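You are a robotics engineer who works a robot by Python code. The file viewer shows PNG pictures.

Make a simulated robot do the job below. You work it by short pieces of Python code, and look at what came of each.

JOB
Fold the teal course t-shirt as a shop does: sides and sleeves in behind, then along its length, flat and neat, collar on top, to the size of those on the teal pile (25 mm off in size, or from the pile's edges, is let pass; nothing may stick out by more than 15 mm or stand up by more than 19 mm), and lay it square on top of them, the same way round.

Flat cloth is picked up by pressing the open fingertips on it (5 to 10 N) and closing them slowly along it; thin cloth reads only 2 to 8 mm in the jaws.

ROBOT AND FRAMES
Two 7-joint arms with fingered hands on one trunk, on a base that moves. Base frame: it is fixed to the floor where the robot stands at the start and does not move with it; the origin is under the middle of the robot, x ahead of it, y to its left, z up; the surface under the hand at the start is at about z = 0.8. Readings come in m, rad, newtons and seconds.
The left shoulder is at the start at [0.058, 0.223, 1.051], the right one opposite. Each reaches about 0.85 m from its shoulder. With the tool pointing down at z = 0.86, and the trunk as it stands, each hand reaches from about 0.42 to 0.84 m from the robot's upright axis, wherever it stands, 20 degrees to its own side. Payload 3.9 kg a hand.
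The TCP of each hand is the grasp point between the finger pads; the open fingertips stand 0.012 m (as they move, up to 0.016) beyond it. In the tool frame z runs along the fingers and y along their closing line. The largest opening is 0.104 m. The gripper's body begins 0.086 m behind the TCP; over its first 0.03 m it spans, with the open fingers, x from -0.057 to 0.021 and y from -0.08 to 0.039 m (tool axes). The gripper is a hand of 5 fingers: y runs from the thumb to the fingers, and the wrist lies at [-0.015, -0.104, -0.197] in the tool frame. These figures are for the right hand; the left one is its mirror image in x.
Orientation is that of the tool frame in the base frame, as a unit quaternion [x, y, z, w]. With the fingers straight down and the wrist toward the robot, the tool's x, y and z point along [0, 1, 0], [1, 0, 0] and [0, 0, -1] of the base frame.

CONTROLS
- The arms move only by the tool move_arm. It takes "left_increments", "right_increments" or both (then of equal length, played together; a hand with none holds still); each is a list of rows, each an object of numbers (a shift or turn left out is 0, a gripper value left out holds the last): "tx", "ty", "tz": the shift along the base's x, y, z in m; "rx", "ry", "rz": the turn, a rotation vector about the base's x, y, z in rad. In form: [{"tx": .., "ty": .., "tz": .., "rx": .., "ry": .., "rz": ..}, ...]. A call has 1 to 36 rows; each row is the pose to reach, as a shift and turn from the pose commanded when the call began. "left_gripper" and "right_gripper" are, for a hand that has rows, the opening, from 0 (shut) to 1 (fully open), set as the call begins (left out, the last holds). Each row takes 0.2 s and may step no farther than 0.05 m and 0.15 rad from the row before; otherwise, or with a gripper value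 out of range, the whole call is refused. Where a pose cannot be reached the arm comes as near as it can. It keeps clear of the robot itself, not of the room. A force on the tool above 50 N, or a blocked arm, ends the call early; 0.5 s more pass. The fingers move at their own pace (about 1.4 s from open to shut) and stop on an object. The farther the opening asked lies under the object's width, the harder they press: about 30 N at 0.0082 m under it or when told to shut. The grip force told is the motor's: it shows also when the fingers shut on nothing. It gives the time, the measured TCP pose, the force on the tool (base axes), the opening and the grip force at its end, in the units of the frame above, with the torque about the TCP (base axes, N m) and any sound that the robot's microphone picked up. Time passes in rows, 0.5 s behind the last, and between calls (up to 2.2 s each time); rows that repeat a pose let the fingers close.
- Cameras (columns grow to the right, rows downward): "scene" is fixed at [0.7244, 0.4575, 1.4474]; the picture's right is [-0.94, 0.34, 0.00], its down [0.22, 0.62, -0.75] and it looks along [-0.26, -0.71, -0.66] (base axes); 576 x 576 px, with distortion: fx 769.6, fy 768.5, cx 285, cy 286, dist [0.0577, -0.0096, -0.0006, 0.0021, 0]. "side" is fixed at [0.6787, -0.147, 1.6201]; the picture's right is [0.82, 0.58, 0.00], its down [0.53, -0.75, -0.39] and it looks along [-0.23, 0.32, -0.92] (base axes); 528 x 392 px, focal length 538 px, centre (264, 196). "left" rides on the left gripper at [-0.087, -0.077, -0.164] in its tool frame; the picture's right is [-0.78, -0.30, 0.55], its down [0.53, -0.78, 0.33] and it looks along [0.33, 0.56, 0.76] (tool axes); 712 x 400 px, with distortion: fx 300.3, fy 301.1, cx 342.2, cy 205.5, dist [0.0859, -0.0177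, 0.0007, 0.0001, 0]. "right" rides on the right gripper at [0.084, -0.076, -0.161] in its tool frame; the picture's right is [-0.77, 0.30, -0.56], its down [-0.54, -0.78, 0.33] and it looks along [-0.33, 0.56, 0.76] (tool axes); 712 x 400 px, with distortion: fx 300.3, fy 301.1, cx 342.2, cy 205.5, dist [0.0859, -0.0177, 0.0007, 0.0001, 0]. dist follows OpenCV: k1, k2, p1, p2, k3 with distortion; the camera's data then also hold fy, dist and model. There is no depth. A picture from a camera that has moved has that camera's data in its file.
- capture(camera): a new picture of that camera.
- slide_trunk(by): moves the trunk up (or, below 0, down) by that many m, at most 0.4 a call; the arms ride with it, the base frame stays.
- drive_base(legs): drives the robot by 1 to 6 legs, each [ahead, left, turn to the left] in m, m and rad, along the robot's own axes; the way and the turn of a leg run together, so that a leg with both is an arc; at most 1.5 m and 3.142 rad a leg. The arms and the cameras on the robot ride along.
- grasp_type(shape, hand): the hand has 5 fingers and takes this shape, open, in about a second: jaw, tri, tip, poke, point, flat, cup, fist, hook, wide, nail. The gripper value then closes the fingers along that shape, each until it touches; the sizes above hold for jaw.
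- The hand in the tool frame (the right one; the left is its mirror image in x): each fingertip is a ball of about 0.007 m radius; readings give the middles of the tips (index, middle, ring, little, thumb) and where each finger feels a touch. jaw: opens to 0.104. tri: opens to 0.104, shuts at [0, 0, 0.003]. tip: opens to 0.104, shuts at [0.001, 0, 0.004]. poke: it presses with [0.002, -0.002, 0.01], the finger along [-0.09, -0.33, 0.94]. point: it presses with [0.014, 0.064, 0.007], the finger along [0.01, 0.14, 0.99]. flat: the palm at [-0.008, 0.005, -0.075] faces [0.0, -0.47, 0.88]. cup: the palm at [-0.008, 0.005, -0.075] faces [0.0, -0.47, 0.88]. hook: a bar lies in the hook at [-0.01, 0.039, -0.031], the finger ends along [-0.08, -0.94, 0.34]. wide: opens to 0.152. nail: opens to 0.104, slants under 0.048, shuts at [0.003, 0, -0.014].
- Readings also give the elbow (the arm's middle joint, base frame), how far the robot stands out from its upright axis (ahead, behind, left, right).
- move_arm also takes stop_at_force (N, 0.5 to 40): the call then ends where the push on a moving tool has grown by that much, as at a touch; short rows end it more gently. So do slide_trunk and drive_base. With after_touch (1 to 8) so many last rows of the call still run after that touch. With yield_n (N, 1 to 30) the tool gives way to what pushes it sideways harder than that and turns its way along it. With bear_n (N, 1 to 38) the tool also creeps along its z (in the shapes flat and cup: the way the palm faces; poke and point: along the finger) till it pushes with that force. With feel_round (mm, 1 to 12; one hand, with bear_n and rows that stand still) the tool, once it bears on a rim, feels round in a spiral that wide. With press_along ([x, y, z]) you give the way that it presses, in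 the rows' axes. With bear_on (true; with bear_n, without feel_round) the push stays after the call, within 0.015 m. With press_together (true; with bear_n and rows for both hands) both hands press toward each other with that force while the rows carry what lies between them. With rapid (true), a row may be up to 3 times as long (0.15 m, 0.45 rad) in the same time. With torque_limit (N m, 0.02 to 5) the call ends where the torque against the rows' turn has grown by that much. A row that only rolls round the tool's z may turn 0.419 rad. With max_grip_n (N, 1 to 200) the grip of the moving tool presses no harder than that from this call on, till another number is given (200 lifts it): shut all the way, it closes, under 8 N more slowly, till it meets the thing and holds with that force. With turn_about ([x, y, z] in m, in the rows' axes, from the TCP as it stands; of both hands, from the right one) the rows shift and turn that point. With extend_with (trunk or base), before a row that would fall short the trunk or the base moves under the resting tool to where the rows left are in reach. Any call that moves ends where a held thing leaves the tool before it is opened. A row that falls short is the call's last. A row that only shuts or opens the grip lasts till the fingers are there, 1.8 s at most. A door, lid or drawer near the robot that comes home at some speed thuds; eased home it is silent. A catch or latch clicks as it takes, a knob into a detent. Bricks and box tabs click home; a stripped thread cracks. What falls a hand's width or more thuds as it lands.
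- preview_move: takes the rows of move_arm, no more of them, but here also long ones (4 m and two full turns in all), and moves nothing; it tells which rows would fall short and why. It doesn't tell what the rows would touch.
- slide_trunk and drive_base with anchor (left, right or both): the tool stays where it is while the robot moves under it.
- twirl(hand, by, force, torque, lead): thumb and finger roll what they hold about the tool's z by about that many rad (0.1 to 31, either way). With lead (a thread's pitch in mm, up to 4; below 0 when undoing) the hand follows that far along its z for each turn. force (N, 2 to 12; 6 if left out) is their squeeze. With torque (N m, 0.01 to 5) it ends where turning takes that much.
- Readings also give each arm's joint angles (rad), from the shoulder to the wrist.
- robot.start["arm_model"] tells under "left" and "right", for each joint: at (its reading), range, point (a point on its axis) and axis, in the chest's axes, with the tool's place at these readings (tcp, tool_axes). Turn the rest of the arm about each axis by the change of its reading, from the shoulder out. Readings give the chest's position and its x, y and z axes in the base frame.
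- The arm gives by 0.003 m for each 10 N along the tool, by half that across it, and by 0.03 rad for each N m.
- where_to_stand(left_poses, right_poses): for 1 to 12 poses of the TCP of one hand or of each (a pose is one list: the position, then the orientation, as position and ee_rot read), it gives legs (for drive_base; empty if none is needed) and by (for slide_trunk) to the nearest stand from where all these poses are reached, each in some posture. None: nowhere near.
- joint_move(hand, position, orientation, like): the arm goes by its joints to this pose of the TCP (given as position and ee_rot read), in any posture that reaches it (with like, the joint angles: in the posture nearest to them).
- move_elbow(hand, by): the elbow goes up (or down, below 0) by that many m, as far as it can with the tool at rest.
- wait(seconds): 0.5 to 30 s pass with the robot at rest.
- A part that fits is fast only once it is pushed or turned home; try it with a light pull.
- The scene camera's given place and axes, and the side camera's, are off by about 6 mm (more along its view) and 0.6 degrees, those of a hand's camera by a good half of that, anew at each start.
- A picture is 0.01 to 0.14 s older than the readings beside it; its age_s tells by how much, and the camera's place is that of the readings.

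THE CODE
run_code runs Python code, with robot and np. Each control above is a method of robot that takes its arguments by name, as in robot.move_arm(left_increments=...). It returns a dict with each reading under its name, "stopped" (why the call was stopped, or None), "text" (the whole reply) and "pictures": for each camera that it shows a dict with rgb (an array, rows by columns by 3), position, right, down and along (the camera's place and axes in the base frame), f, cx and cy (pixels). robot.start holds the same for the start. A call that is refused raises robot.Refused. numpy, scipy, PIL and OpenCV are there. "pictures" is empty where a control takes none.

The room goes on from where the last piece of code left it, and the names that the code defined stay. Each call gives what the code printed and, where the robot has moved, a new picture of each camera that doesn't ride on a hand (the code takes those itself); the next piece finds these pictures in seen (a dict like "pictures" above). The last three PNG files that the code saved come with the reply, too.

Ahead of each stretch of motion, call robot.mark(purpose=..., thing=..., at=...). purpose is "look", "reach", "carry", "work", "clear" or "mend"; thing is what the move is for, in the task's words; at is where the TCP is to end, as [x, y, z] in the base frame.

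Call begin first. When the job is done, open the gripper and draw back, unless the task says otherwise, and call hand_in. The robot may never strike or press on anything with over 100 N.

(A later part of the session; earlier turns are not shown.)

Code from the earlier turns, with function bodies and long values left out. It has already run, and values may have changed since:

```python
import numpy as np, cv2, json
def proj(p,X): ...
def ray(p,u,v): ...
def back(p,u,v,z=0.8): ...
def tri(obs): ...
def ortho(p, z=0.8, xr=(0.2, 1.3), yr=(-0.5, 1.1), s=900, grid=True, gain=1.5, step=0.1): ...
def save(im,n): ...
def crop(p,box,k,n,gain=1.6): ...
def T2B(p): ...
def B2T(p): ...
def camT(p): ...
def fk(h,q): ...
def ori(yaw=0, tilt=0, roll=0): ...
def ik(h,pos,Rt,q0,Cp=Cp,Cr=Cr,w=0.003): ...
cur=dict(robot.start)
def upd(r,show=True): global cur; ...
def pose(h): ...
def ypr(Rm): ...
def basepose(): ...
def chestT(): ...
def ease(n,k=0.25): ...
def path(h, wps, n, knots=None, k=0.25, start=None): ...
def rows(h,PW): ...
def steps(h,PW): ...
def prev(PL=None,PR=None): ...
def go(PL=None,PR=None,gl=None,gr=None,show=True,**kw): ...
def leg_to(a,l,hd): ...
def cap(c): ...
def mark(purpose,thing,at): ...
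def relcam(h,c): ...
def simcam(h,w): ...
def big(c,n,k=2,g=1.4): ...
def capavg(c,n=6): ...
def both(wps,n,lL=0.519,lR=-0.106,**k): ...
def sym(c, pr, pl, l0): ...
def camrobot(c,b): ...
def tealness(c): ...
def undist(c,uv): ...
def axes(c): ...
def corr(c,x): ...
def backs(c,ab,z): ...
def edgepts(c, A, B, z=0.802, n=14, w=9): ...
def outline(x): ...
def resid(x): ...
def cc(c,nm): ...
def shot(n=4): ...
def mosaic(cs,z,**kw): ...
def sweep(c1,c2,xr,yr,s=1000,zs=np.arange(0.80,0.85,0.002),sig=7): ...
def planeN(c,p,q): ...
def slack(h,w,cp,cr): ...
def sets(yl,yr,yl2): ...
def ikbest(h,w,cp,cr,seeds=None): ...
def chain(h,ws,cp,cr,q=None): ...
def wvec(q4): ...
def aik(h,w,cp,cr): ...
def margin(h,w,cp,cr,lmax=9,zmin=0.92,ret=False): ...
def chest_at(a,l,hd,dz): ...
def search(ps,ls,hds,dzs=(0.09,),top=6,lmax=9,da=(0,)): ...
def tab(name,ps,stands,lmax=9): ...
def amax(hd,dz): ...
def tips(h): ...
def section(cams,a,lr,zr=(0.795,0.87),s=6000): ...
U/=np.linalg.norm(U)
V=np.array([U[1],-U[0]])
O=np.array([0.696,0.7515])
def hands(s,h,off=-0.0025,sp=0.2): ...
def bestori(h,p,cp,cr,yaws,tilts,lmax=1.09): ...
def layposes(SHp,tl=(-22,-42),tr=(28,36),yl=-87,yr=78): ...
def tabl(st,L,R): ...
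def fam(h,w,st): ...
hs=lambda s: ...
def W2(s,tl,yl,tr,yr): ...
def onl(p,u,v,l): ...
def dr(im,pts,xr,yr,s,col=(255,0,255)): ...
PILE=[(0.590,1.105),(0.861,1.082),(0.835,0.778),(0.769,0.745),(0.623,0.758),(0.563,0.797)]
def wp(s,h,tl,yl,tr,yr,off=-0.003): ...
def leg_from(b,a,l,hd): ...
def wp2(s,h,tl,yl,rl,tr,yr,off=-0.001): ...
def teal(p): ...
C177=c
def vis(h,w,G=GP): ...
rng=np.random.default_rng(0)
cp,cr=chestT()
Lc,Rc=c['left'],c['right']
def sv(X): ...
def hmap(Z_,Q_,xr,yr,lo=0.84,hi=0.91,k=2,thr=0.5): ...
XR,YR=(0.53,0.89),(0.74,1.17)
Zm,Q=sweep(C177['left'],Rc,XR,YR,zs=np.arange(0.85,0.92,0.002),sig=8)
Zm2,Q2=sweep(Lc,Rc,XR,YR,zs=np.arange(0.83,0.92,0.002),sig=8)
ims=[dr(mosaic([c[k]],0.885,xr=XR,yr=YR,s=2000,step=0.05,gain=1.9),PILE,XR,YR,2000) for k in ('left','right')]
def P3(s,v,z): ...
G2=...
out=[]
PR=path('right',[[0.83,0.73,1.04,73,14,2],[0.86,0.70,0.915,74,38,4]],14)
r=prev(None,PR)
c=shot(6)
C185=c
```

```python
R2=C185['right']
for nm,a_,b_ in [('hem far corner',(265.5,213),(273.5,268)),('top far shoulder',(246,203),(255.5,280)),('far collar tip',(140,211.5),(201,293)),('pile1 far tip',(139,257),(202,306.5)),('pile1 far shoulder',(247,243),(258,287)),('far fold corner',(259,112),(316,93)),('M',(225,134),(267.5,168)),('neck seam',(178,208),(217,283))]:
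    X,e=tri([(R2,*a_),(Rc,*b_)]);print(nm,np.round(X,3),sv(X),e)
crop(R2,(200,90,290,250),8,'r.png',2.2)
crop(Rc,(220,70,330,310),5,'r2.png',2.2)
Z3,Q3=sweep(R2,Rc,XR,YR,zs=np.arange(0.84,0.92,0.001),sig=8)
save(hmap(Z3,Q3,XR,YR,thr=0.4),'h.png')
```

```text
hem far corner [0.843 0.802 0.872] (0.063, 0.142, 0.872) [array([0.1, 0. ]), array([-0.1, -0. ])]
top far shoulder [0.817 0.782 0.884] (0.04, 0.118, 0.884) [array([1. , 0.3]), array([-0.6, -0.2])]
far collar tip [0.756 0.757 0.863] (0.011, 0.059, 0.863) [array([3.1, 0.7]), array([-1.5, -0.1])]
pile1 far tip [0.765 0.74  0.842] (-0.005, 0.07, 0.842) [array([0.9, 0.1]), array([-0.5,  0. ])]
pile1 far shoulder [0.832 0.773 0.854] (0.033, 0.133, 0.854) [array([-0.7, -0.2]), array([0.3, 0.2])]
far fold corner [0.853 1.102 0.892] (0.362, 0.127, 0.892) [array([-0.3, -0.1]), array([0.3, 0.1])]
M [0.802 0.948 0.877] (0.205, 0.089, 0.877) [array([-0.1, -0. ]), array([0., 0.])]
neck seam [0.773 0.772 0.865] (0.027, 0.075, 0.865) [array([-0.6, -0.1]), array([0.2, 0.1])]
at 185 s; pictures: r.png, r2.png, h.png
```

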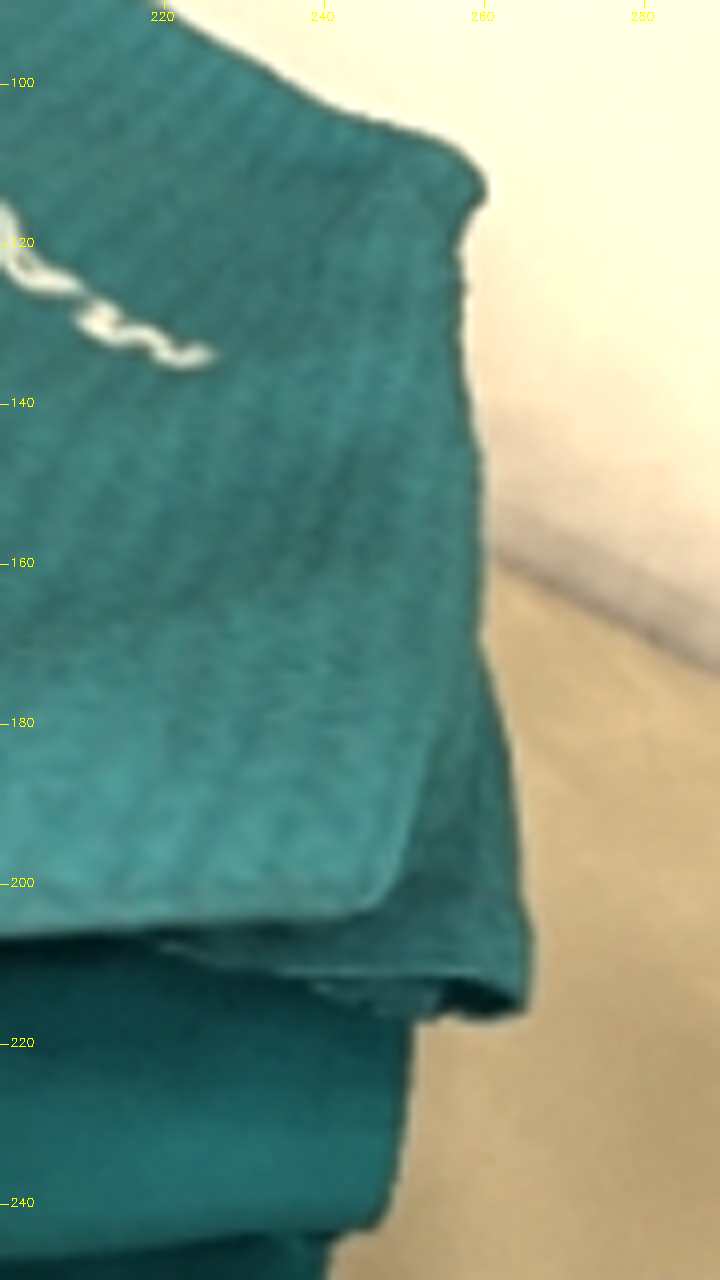

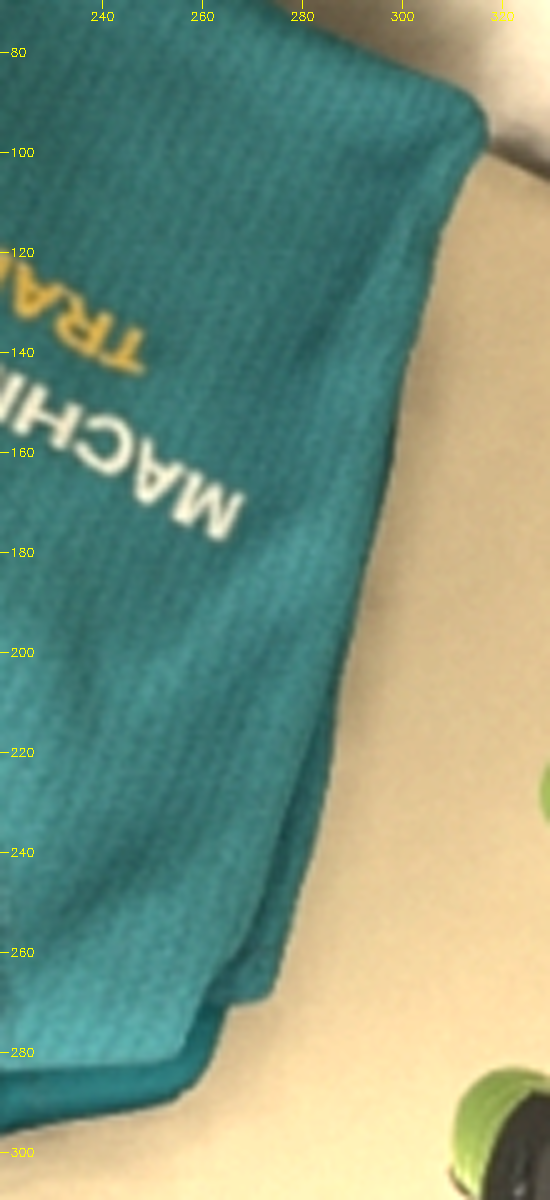

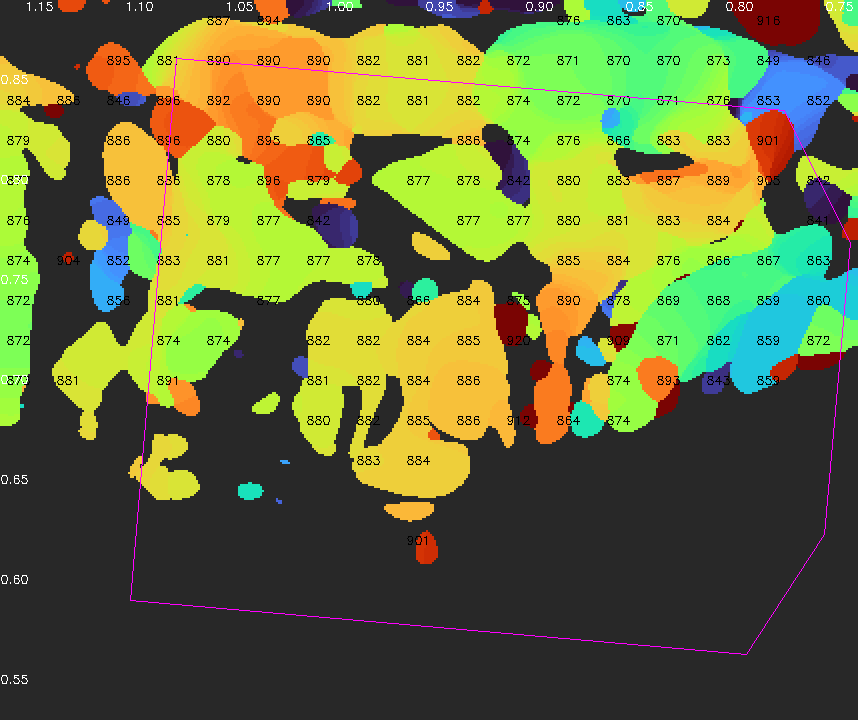

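```python
cp,cr=chestT()
G3=np.array([P3(0.385,-0.12,0.885),P3(0.37,0,0.88),P3(0.365,0.125,0.89),P3(0.09,-0.157,0.87),P3(0.05,-0.15,0.875),P3(0.2,-0.14,0.88),P3(0.063,0.142,0.872),P3(0.02,-0.09,0.865),P3(0.343,-0.136,0.85)])
for yl in (-70,-55,-40,-25,-10):
    o=[]
    for tl in (-25,-15,0,15):
        w=list(P3(0.115,-0.06,0.895))+[yl,tl,0]; S=aik('left',w,cp,cr)
        o.append((tl,round(float(margin('left',w,cp,cr)),2),round(float(S[1][:,1].max()),3) if S is not None else None,''.join(str(int(vis('left',w,g[None])[0])) for g in G3)))
    print(yl,o)
print(cur['left_fingertips'],cur['right_fingertips'])
print(tips('right')-pose('right')[0])
```

```text
-70 [(-25, -0.08, 0.995, '000110010'), (-15, 0.09, 1.05, '000110010'), (0, 0.26, 1.105, '000110010'), (15, 0.38, 1.14, '000110010')]
-55 [(-25, -0.04, 1.008, '000110110'), (-15, 0.14, 1.067, '000110110'), (0, 0.33, 1.127, '000110010'), (15, 0.48, 1.166, '000110010')]
-40 [(-25, -0.01, 1.018, '000110110'), (-15, 0.17, 1.077, '000110110'), (0, 0.37, 1.136, '000110110'), (15, 0.51, 1.176, '000110010')]
-25 [(-25, 0.01, 1.026, '000110110'), (-15, 0.19, 1.082, '000110110'), (0, 0.37, 1.136, '000110110'), (15, 0.5, 1.172, '000110110')]
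-10 [(-25, 0.03, 1.032, '001110110'), (-15, 0.18, 1.081, '001110110'), (0, 0.34, 1.127, '000010110'), (15, 0.45, 1.156, '000010110')]
[[-0.0059, 0.0238, 0.0049], [0.0112, 0.0239, 0.0041], [0.0267, 0.0242, 0.0001], [0.0425, 0.0256, -0.0119], [0.0004, -0.024, 0.0026]] [[0.0066, 0.023, 0.0039], [-0.0107, 0.023, 0.0032], [-0.028, 0.0235, 0.0004], [-0.0431, 0.0244, -0.012], [-0.0001, -0.024, 0.003]]
[[-0.00089269  0.0213482   0.01145545]
 [ 0.01581099  0.01681376  0.01100182]
 [ 0.03241141  0.01137875  0.01250737]
 [ 0.04598766  0.00092228  0.02193751]
 [-0.00492802 -0.01635921 -0.01712019]]
at 185 s; pictures: none, as the robot has not moved
```

```python
def at_tip(h,i,X,o):
    t=np.array(cur[h+'_fingertips']); t=t[i].mean(0) if isinstance(i,list) else t[i]
    return list(np.array(X)-ori(*o)@t)+list(o)
oL=(-52,-15,0); oR=(80,36,2)
wL=at_tip('left',[0,1],P3(0.115,-0.06,0.902),oL)
wR=at_tip('right',4,P3(0.082,0.160,0.875),oR)
print(np.round(wL,3),np.round(wR,3))
PL=path('left',[[0.615,0.925,1.02,-68,-18,-3],wL],14)
PR=path('right',[[0.868,0.775,0.905,77,37,3],wR],14)
el=[round(float(aik('left',list(w),cp,cr)[1][:,1].max()),3) for w in PL];print(el)
print([round(float(margin('left',list(w),cp,cr)),2) for w in PL],[round(float(margin('right',list(w),cp,cr)),2) for w in PR])
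print([sv(w[:3]+ori(*w[3:])@np.array(cur['right_fingertips'][4])) for w in PR])
r=prev(PL,PR)
```

```text
[  0.63    0.887   0.913 -52.    -15.      0.   ] [ 0.865  0.837  0.892 80.    36.     2.   ]
[1.068, 1.075, 1.084, 1.092, 1.098, 1.102, 1.104, 1.106, 1.106, 1.106, 1.104, 1.102, 1.1, 1.099]
[0.16, 0.18, 0.21, 0.23, 0.24, 0.25, 0.26, 0.26, 0.26, 0.26, 0.25, 0.25, 0.24, 0.24] [0.35, 0.35, 0.34, 0.34, 0.33, 0.33, 0.32, 0.32, 0.31, 0.31, 0.3, 0.29, 0.29, 0.29]
[(-0.051, 0.164, 0.897), (-0.045, 0.165, 0.896), (-0.034, 0.166, 0.895), (-0.022, 0.167, 0.894), (-0.01, 0.167, 0.892), (0.003, 0.168, 0.891), (0.015, 0.167, 0.889), (0.027, 0.166, 0.887), (0.039, 0.166, 0.885), (0.051, 0.164, 0.883), (0.063, 0.163, 0.88), (0.072, 0.162, 0.877), (0.079, 0.161, 0.876), (0.082, 0.16, 0.875)]
left steps (np.float64(0.02), 0.047)
right steps (np.float64(0.012), 0.009)
every row is in reach
left fingertips at the last pose, as now bent (base frame): [[0.868, 0.636, 0.902], [0.884, 0.642, 0.902], [0.9, 0.646, 0.906], [0.916, 0.648, 0.917], [0.858, 0.68, 0.915]]
right fingertips at the last pose, as now bent (base frame): [[1.08, 0.562, 0.902], [1.095, 0.554, 0.903], [1.11, 0.546, 0.905], [1.121, 0.533, 0.915], [1.068, 0.525, 0.875]]
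at 185 s; pictures: scene, side
```

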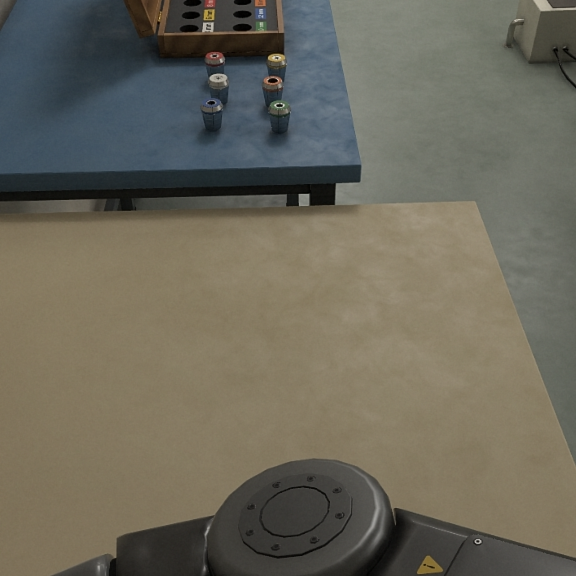

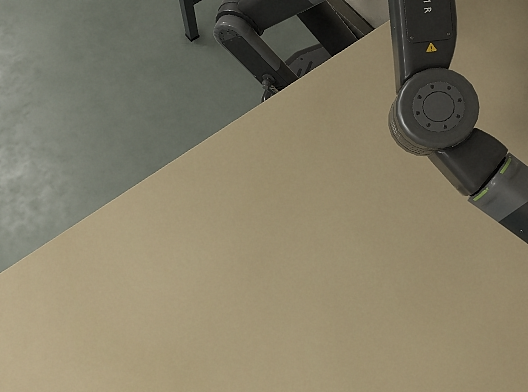

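```python
oL=(-52,-18,-2)
wL=at_tip('left',[0,1],P3(0.115,-0.06,0.902),oL)
PL=path('left',[[0.617,0.925,1.02,-68,-20,-5],wL],14)
el=[round(float(aik('left',list(w),cp,cr)[1][:,1].max()),3) for w in PL];print(el)
mg=[round(float(margin('left',list(w),cp,cr)),2) for w in PL];print(mg, margin('left',at_tip('left',[0,1],P3(0.09,-0.048,0.877),oL),cp,cr))
r=prev(PL,PR)
assert 'every row is in reach' in r['text'] and max(el)<1.085 and min(mg)>0.1
mark('mend','teal course t-shirt',PR[-1,:3])
go(PL,PR,show=False)
print([sv(t) for t in tips('left')],[sv(t) for t in tips('right')],B2T(cur['left_elbow']),cur['stopped'],cur['left_wrist_force'],cur['right_wrist_force'])
c=shot(4); C189=c
big(c['left'],'left.png');big(c['right'],'right.png')
```

```text
[1.067, 1.071, 1.076, 1.08, 1.084, 1.086, 1.088, 1.089, 1.089, 1.088, 1.086, 1.084, 1.083, 1.082]
[0.16, 0.17, 0.18, 0.19, 0.2, 0.2, 0.21, 0.21, 0.21, 0.2, 0.2, 0.19, 0.19, 0.18] 0.08128148743872604
left steps (np.float64(0.02), 0.046)
right steps (np.float64(0.012), 0.009)
every row is in reach
left fingertips at the last pose, as now bent (base frame): [[0.868, 0.636, 0.902], [0.884, 0.642, 0.902], [0.9, 0.646, 0.905], [0.917, 0.647, 0.915], [0.858, 0.679, 0.917]]
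right fingertips at the last pose, as now bent (base frame): [[1.08, 0.562, 0.902], [1.095, 0.554, 0.903], [1.11, 0.546, 0.905], [1.121, 0.533, 0.915], [1.068, 0.525, 0.875]]
Traceback (most recent call last):
  File "code107", line 7, in <module>
    assert 'every row is in reach' in r['text'] and max(el)<1.085 and min(mg)>0.1
           ^^^^^^^^^^^^^^^^^^^^^^^^^^^^^^^^^^^^^^^^^^^^^^^^^^^^^^^^^^^^^^^^^^^^^^
AssertionError
at 185 s; pictures: scene, side
```

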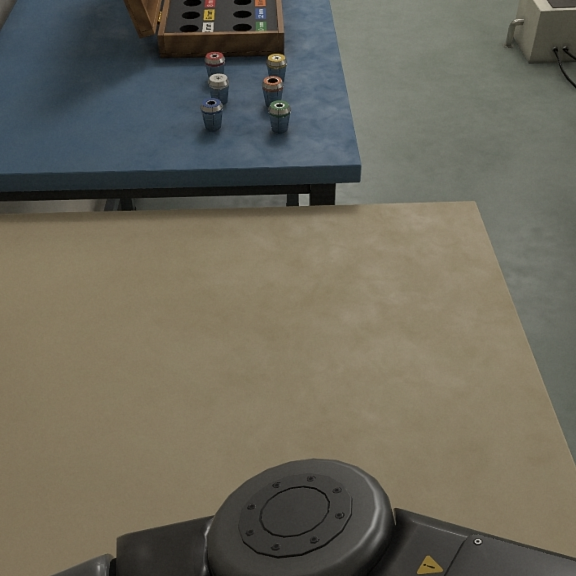

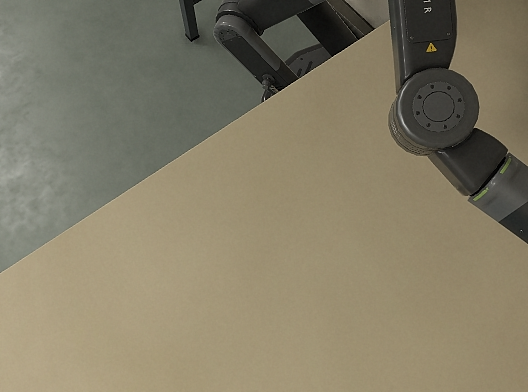

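```python
oL=(-52,-19,-2.5)
wL=at_tip('left',[0,1],P3(0.115,-0.06,0.902),oL)
PL=path('left',[[0.617,0.925,1.02,-68,-21,-6],wL],14)
el=[round(float(aik('left',list(w),cp,cr)[1][:,1].max()),3) for w in PL];print(el)
mg=[round(float(margin('left',list(w),cp,cr)),2) for w in PL];print(mg)
r=prev(PL,PR)
assert 'every row is in reach' in r['text'] and max(el)<1.085 and min(mg)>0.1
mark('mend','teal course t-shirt',PR[-1,:3])
go(PL,PR,show=False)
print([sv(t) for t in tips('left')],[sv(t) for t in tips('right')],B2T(cur['left_elbow']),cur['stopped'],cur['left_wrist_force'],cur['right_wrist_force'])
c=shot(4); C189=c
big(c['left'],'left.png');big(c['right'],'right.png')
```

```text
[1.066, 1.069, 1.072, 1.075, 1.077, 1.079, 1.08, 1.081, 1.081, 1.08, 1.079, 1.078, 1.077, 1.076]
[0.15, 0.16, 0.17, 0.17, 0.18, 0.18, 0.18, 0.18, 0.18, 0.18, 0.17, 0.17, 0.17, 0.17]
left steps (np.float64(0.02), 0.046)
right steps (np.float64(0.012), 0.009)
every row is in reach
left fingertips at the last pose, as now bent (base frame): [[0.868, 0.636, 0.902], [0.884, 0.642, 0.902], [0.9, 0.646, 0.905], [0.917, 0.647, 0.915], [0.858, 0.679, 0.918]]
right fingertips at the last pose, as now bent (base frame): [[1.08, 0.562, 0.902], [1.095, 0.554, 0.903], [1.11, 0.546, 0.905], [1.121, 0.533, 0.915], [1.068, 0.525, 0.875]]
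[(0.109, -0.067, 0.901), (0.121, -0.054, 0.901), (0.13, -0.042, 0.904), (0.138, -0.026, 0.914), (0.146, -0.092, 0.918)] [(0.121, 0.157, 0.902), (0.12, 0.174, 0.902), (0.117, 0.191, 0.904), (0.11, 0.206, 0.914), (0.082, 0.16, 0.875)] [0.36237213 1.08082211 1.161     ] None [-0.2, 0.3, 0.3] [-0.1, 0.6, -0.5]
at 188 s; pictures: scene, side, left.png, right.png
```

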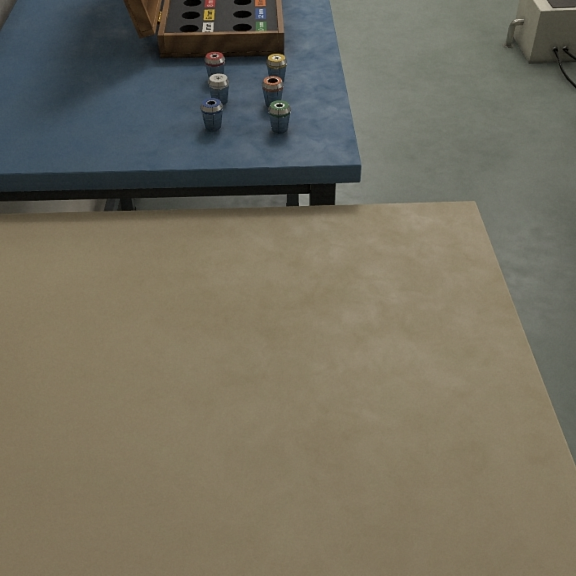

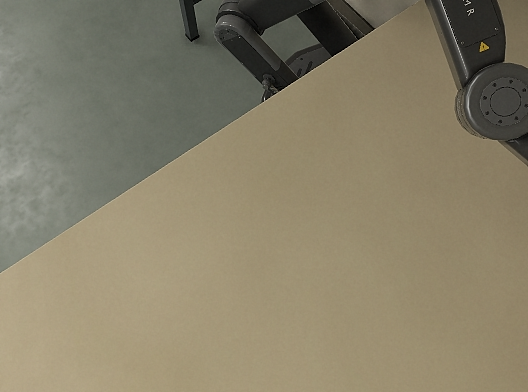

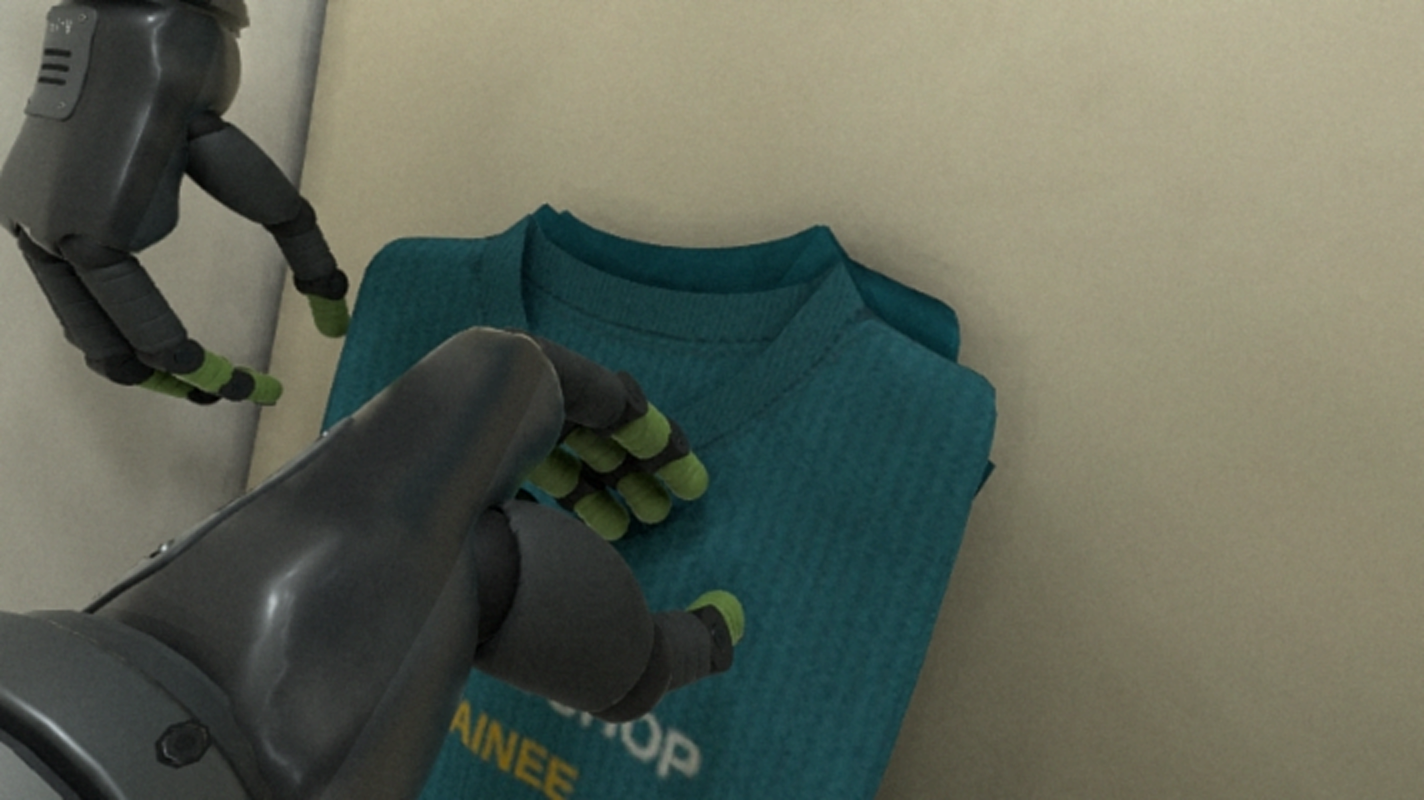

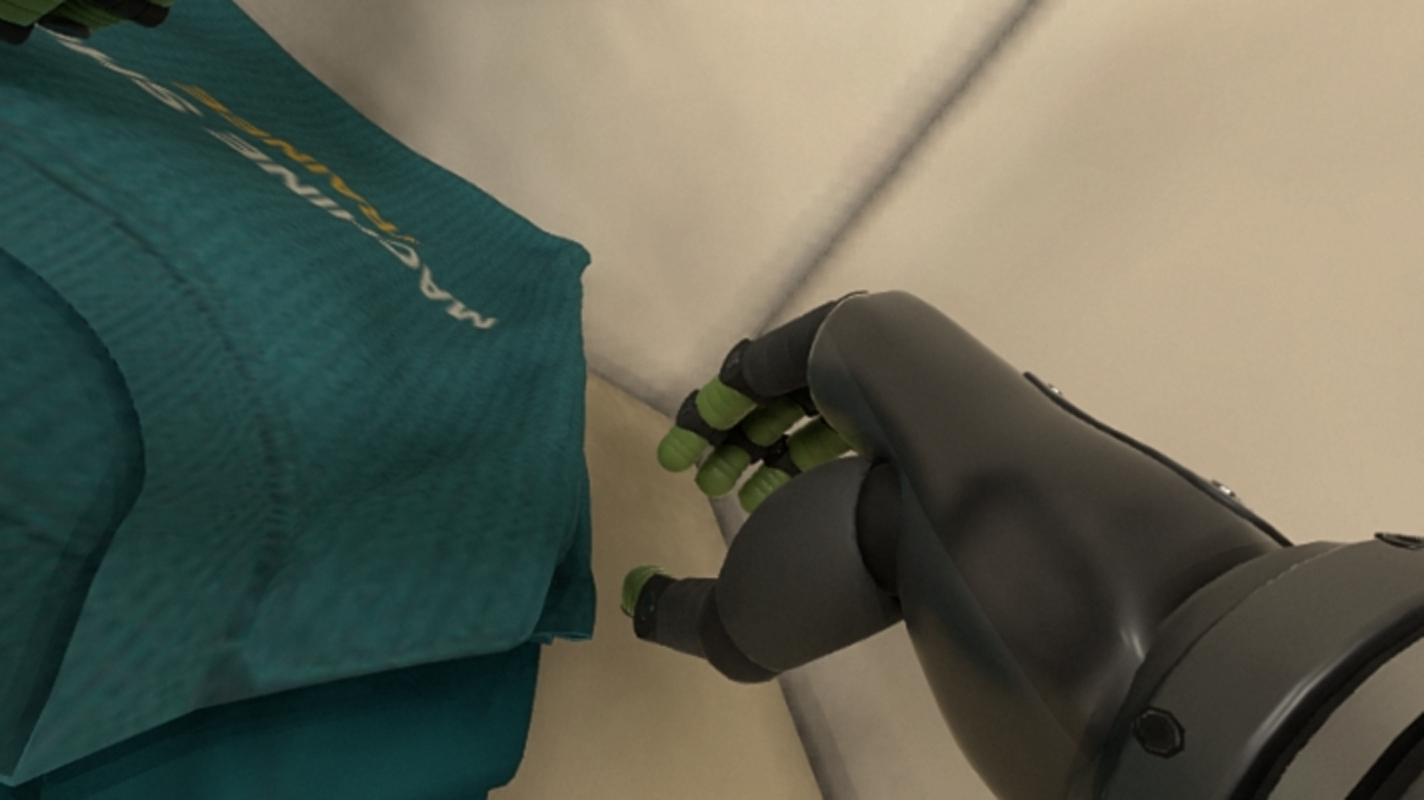

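```python
R3,L3=C189['right'],C189['left']
for nm,ob in [('hem far',[(R3,296,318.5),(R2,265,215),(Rc,273,268.5)]),('top far sh',[(R3,265,319),(R2,246,203),(Rc,255.5,280)]),('hem near',[(L3,497,233),(Lc,400.3,148)]),('top near sh',[(L3,496,194),(Lc,391,132)]),('near collar tip',[(L3,420.5,130),(Lc,347,124),(Rc,46.5,257.5)]),('pile near sh',[(L3,475,153),(Lc,378,124.5)])]:
    X,e=tri(ob);print(nm,np.round(X,3),sv(X),e)
print(proj(R3,tips('right')[4]))
w=at_tip('left',[0,1],P3(0.115,-0.06,0.876),oL)
PL=path('left',[w],9,k=0.2)
mark('mend','teal course t-shirt',PL[-1,:3])
go(PL,None,show=False,stop_at_force=3)
print([sv(t) for t in tips('left')],cur['stopped'],cur['left_wrist_force'],B2T(cur['left_elbow']))
print([l for l in cur['text'].split('\n') if 'touch' in l or 'feel' in l])
c=shot(3)
big(c['left'],'left.png');big(c['right'],'right.png')
```

```text
hem far [0.843 0.801 0.87 ] (0.062, 0.142, 0.87) [array([-0.9, -1.2]), array([0.1, 0.3]), array([0.2, 0.3])]
top far sh [0.817 0.781 0.884] (0.04, 0.118, 0.884) [array([-0.4, -1.6]), array([1.1, 0.8]), array([-0.6,  0.1])]
hem near [0.546 0.848 0.867] (0.083, -0.158, 0.867) [array([-0.7,  0.1]), array([ 0.2, -0.2])]
top near sh [0.55  0.823 0.875] (0.059, -0.152, 0.875) [array([-0.7,  0.1]), array([ 0.2, -0.2])]
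near collar tip [0.606 0.778 0.867] (0.019, -0.092, 0.867) [array([-1. ,  0.4]), array([ 0.6, -0.9]), array([ 1.2, -0.2])]
pile near sh [0.566 0.782 0.821] (0.02, -0.132, 0.821) [array([ 0.3, -0. ]), array([-0.2,  0.1])]
[323.7116002  295.37149654]
[(0.109, -0.066, 0.876), (0.121, -0.054, 0.876), (0.13, -0.041, 0.879), (0.138, -0.026, 0.889), (0.146, -0.092, 0.893)] None [0.0, 0.2, 0.8] [0.36201597 1.07861459 1.135     ]
[]
at 190 s; pictures: scene, side, left.png, right.png
```

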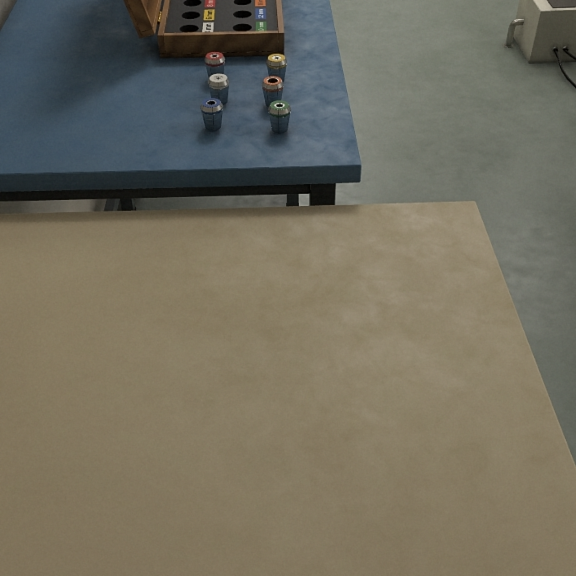

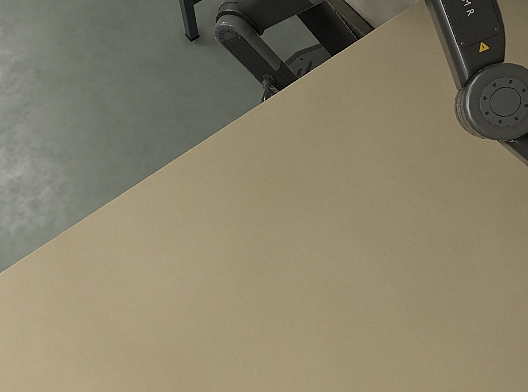

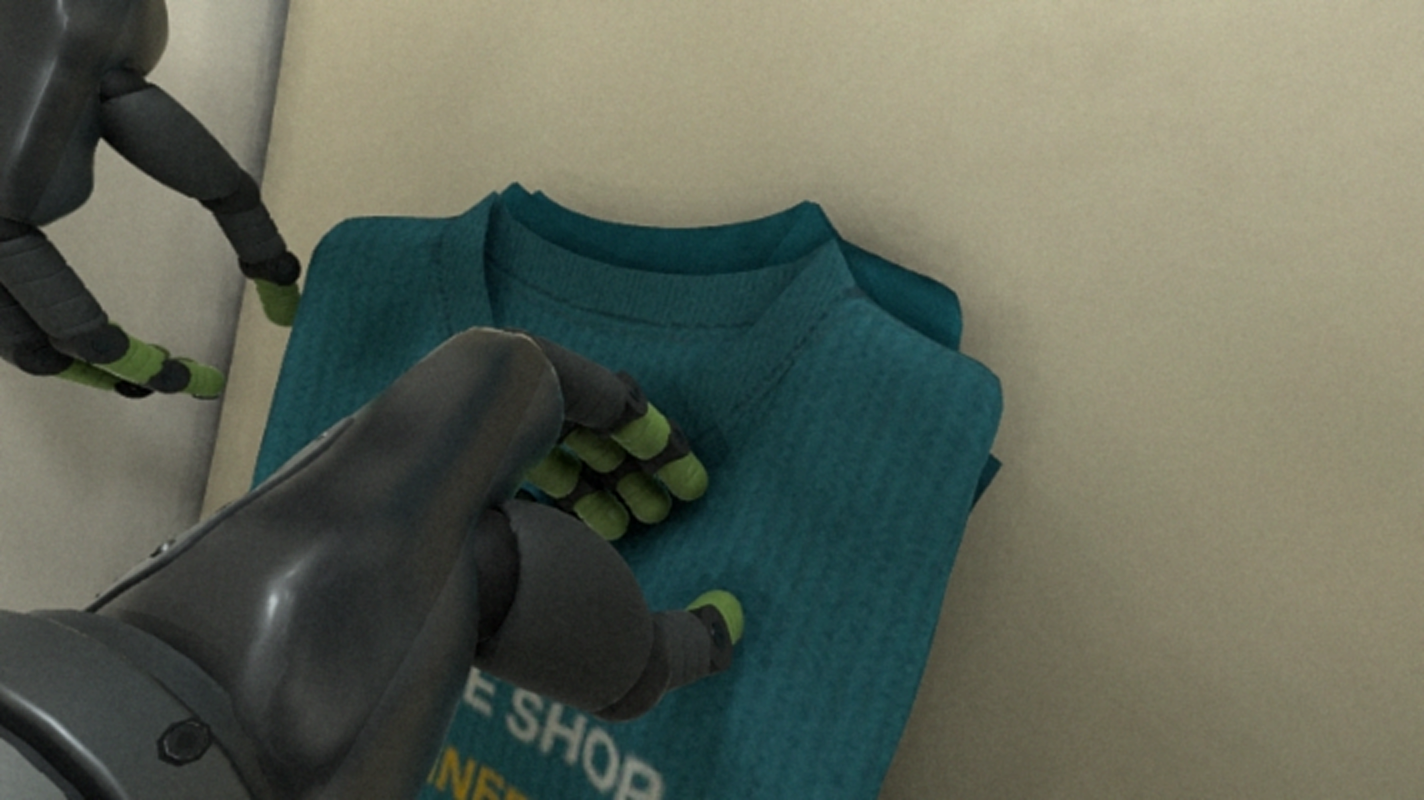

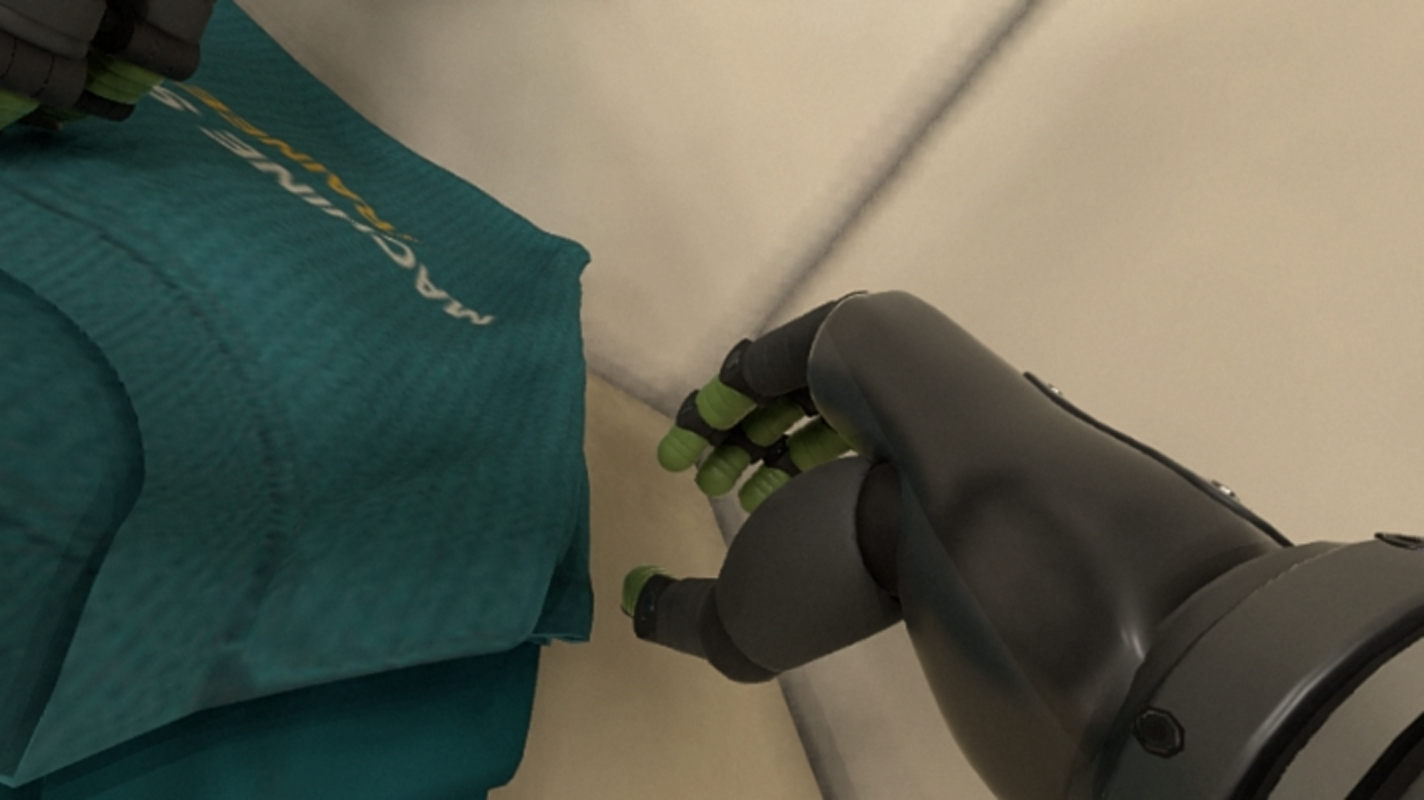

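```python
SR=[(0.149,0.875),(0.142,0.878),(0.134,0.8815),(0.126,0.882)]
PR=path('right',[at_tip('right',4,P3(0.082,v,z),oR) for v,z in SR],11,k=0.15)
w=at_tip('left',[0,1],P3(0.115,-0.06,0.872),oL)
PL=path('left',[w,w],11,knots=[0,0.3,1],k=0)
mark('mend','teal course t-shirt',PR[-1,:3])
go(PL,PR,show=False)
print([sv(t) for t in tips('left')][:2],sv(tips('right')[4]),cur['stopped'],cur['left_wrist_force'],cur['right_wrist_force'])
c=shot(3)
big(c['left'],'left.png');big(c['right'],'right.png');crop(c['right'],(200,180,400,400),5,'r.png',2.2)
```

```text
[(0.111, -0.067, 0.875), (0.123, -0.055, 0.874)] (0.082, 0.126, 0.882) None [0.3, -1.4, 1.9] [-0.2, 0.4, -0.8]
at 194 s; pictures: scene, side, left.png, right.png, r.png
```

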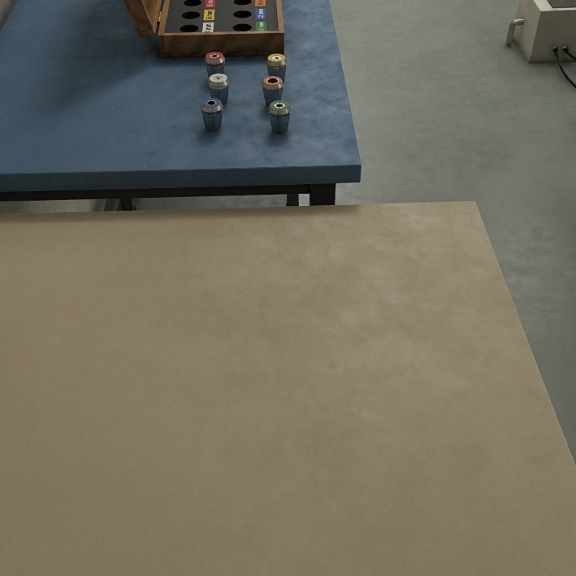

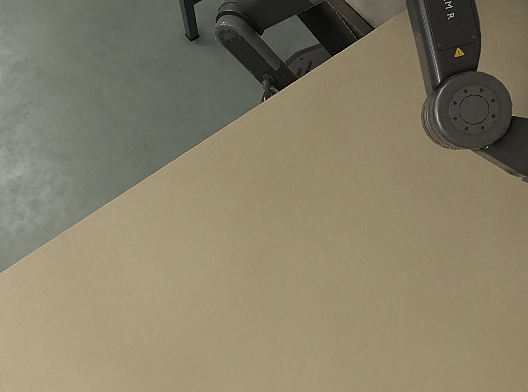

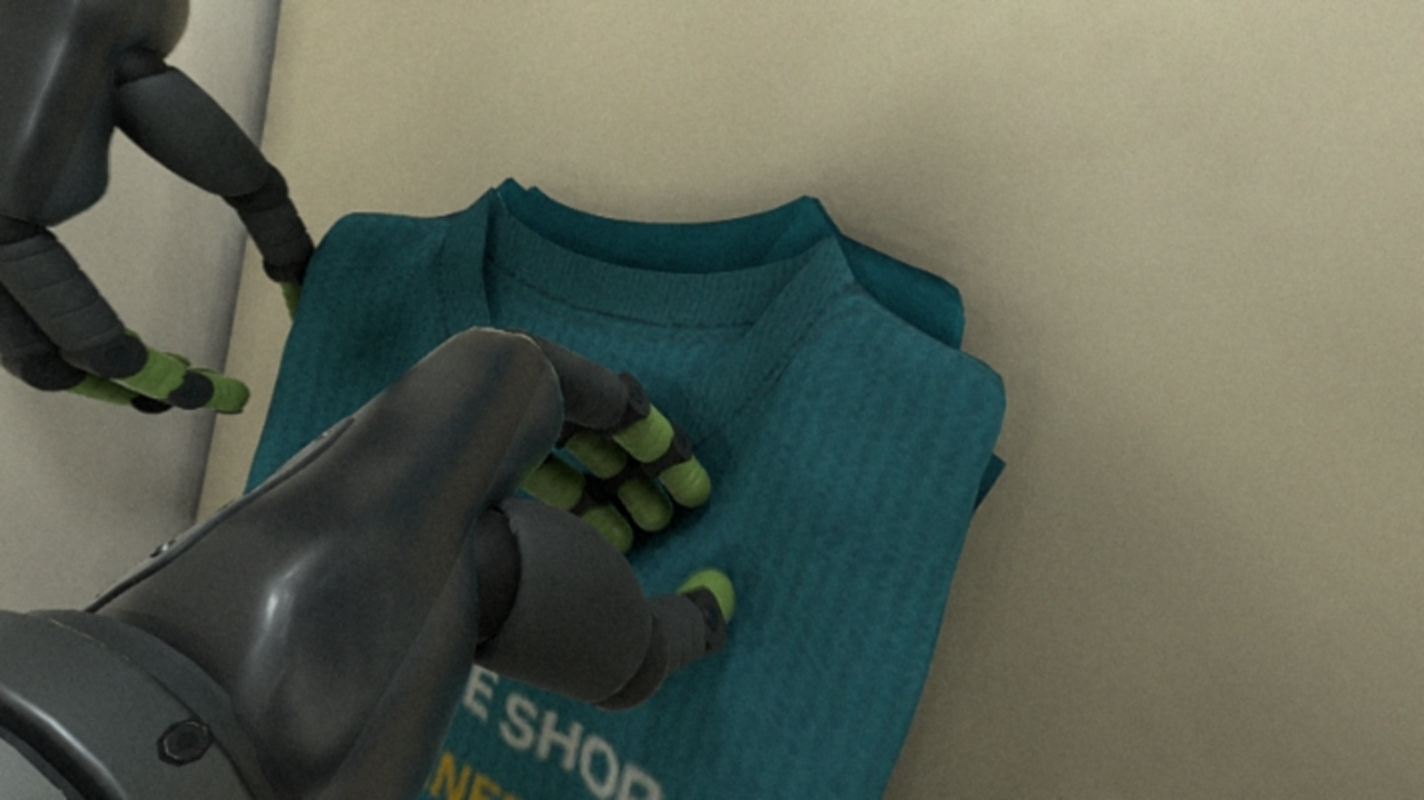

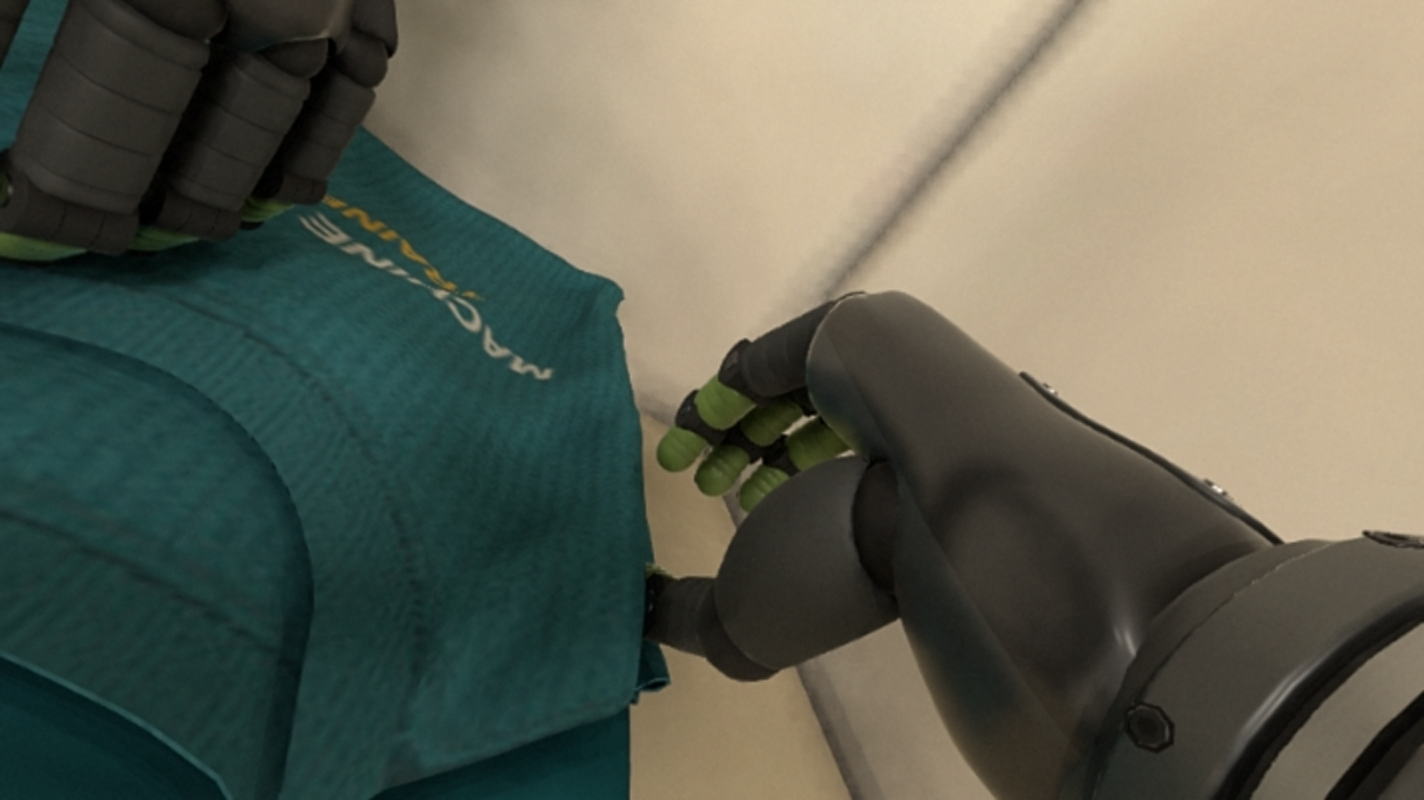

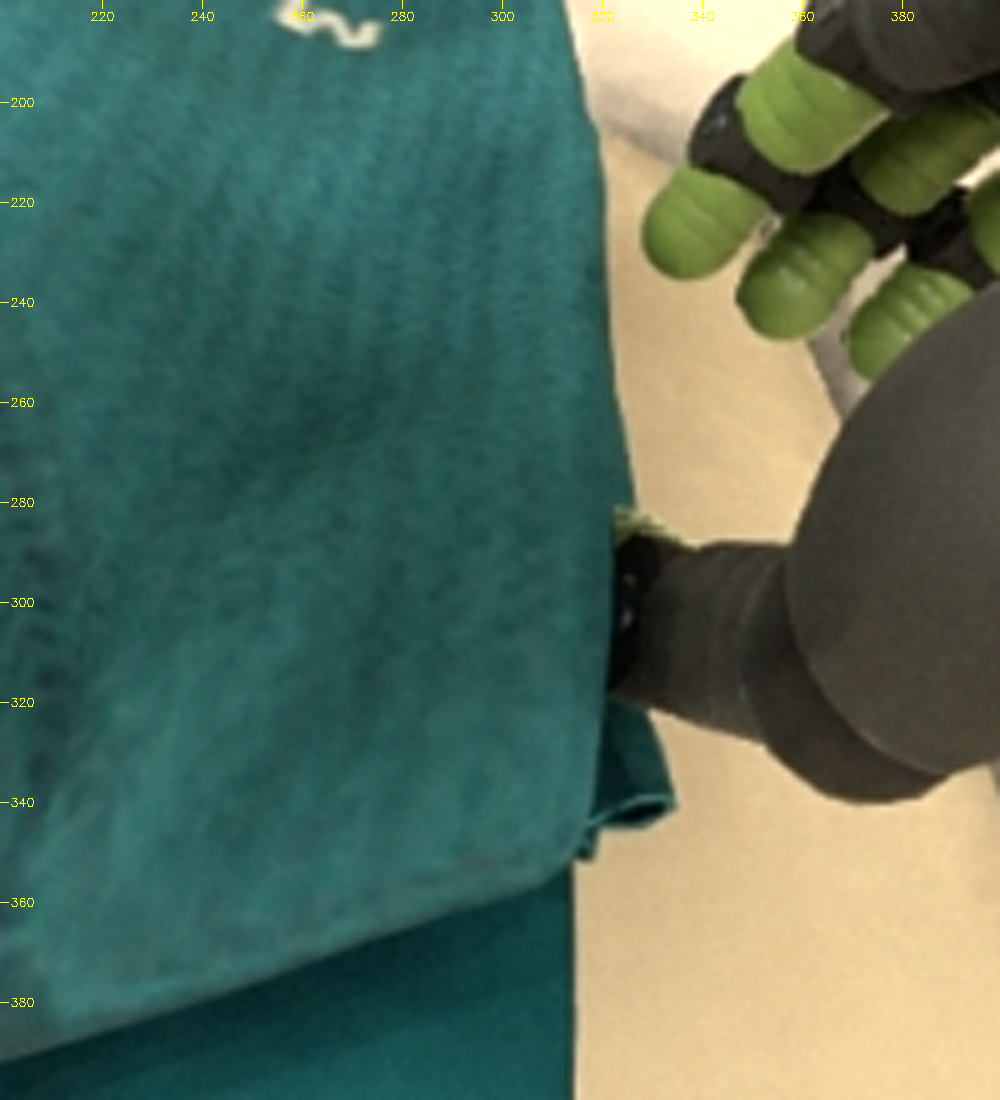

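```python
R4=c['right']
for z in (0.866,0.870,0.874,0.878): print(z,sv(back(R4,334,340.5,z)),sv(back(R4,318,351,z)),sv(back(R4,326.5,280,z)))
for z in (0.884,0.89): print(z,sv(back(R4,313,352,z)),sv(back(R4,322,300,z)))
print(tri([(R4,313,352),(c['left'],168,110)]))
print(proj(R4,P3(0.062,0.142,0.870)),proj(R4,P3(0.04,0.118,0.884)))
print(cur['left_fingertips'],cur['left_opening'])
```

```text
0.866 (0.068, 0.144, 0.866) (0.057, 0.131, 0.866) (0.122, 0.146, 0.866)
0.87 (0.064, 0.14, 0.87) (0.053, 0.128, 0.87) (0.116, 0.142, 0.87)
0.874 (0.06, 0.137, 0.874) (0.049, 0.125, 0.874) (0.11, 0.138, 0.874)
0.878 (0.056, 0.133, 0.878) (0.046, 0.121, 0.878) (0.104, 0.134, 0.878)
0.884 (0.038, 0.113, 0.884) (0.074, 0.123, 0.884)
0.89 (0.033, 0.109, 0.89) (0.067, 0.117, 0.89)
(array([0.81411675, 0.7812895 , 0.88576781]), [array([ 5.4, -3.5]), array([3.8, 0.1])])
[336.65073837 344.71426984] [320.93467163 351.91478046]
[[-0.0059, 0.0212, 0.004], [0.0114, 0.0211, 0.0038], [0.0273, 0.0187, -0.0001], [0.0429, 0.0207, -0.0116], [-0.0001, -0.0193, 0.0017]] 0.0291
at 194 s; pictures: none, as the robot has not moved
```

```python
SR=[(0.125,0.874),(0.120,0.871),(0.110,0.8705),(0.100,0.8705)]
PR=path('right',[at_tip('right',4,P3(0.082,v,z),oR) for v,z in SR],11,k=0.15)
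mark('mend','teal course t-shirt',PR[-1,:3])
go(None,PR,show=False)
print([sv(t) for t in tips('left')][:2],sv(tips('right')[4]),sv(tips('right')[0]),cur['stopped'],cur['left_wrist_force'],cur['right_wrist_force'])
c=shot(3)
big(c['left'],'left.png');big(c['right'],'right.png');crop(c['right'],(200,180,400,400),5,'r.png',2.2)
```

```text
[(0.111, -0.068, 0.875), (0.124, -0.057, 0.875)] (0.083, 0.1, 0.872) (0.121, 0.097, 0.899) None [0.1, -1.0, 1.5] [1.1, 0.6, 0.3]
at 196 s; pictures: scene, side, left.png, right.png, r.png
```

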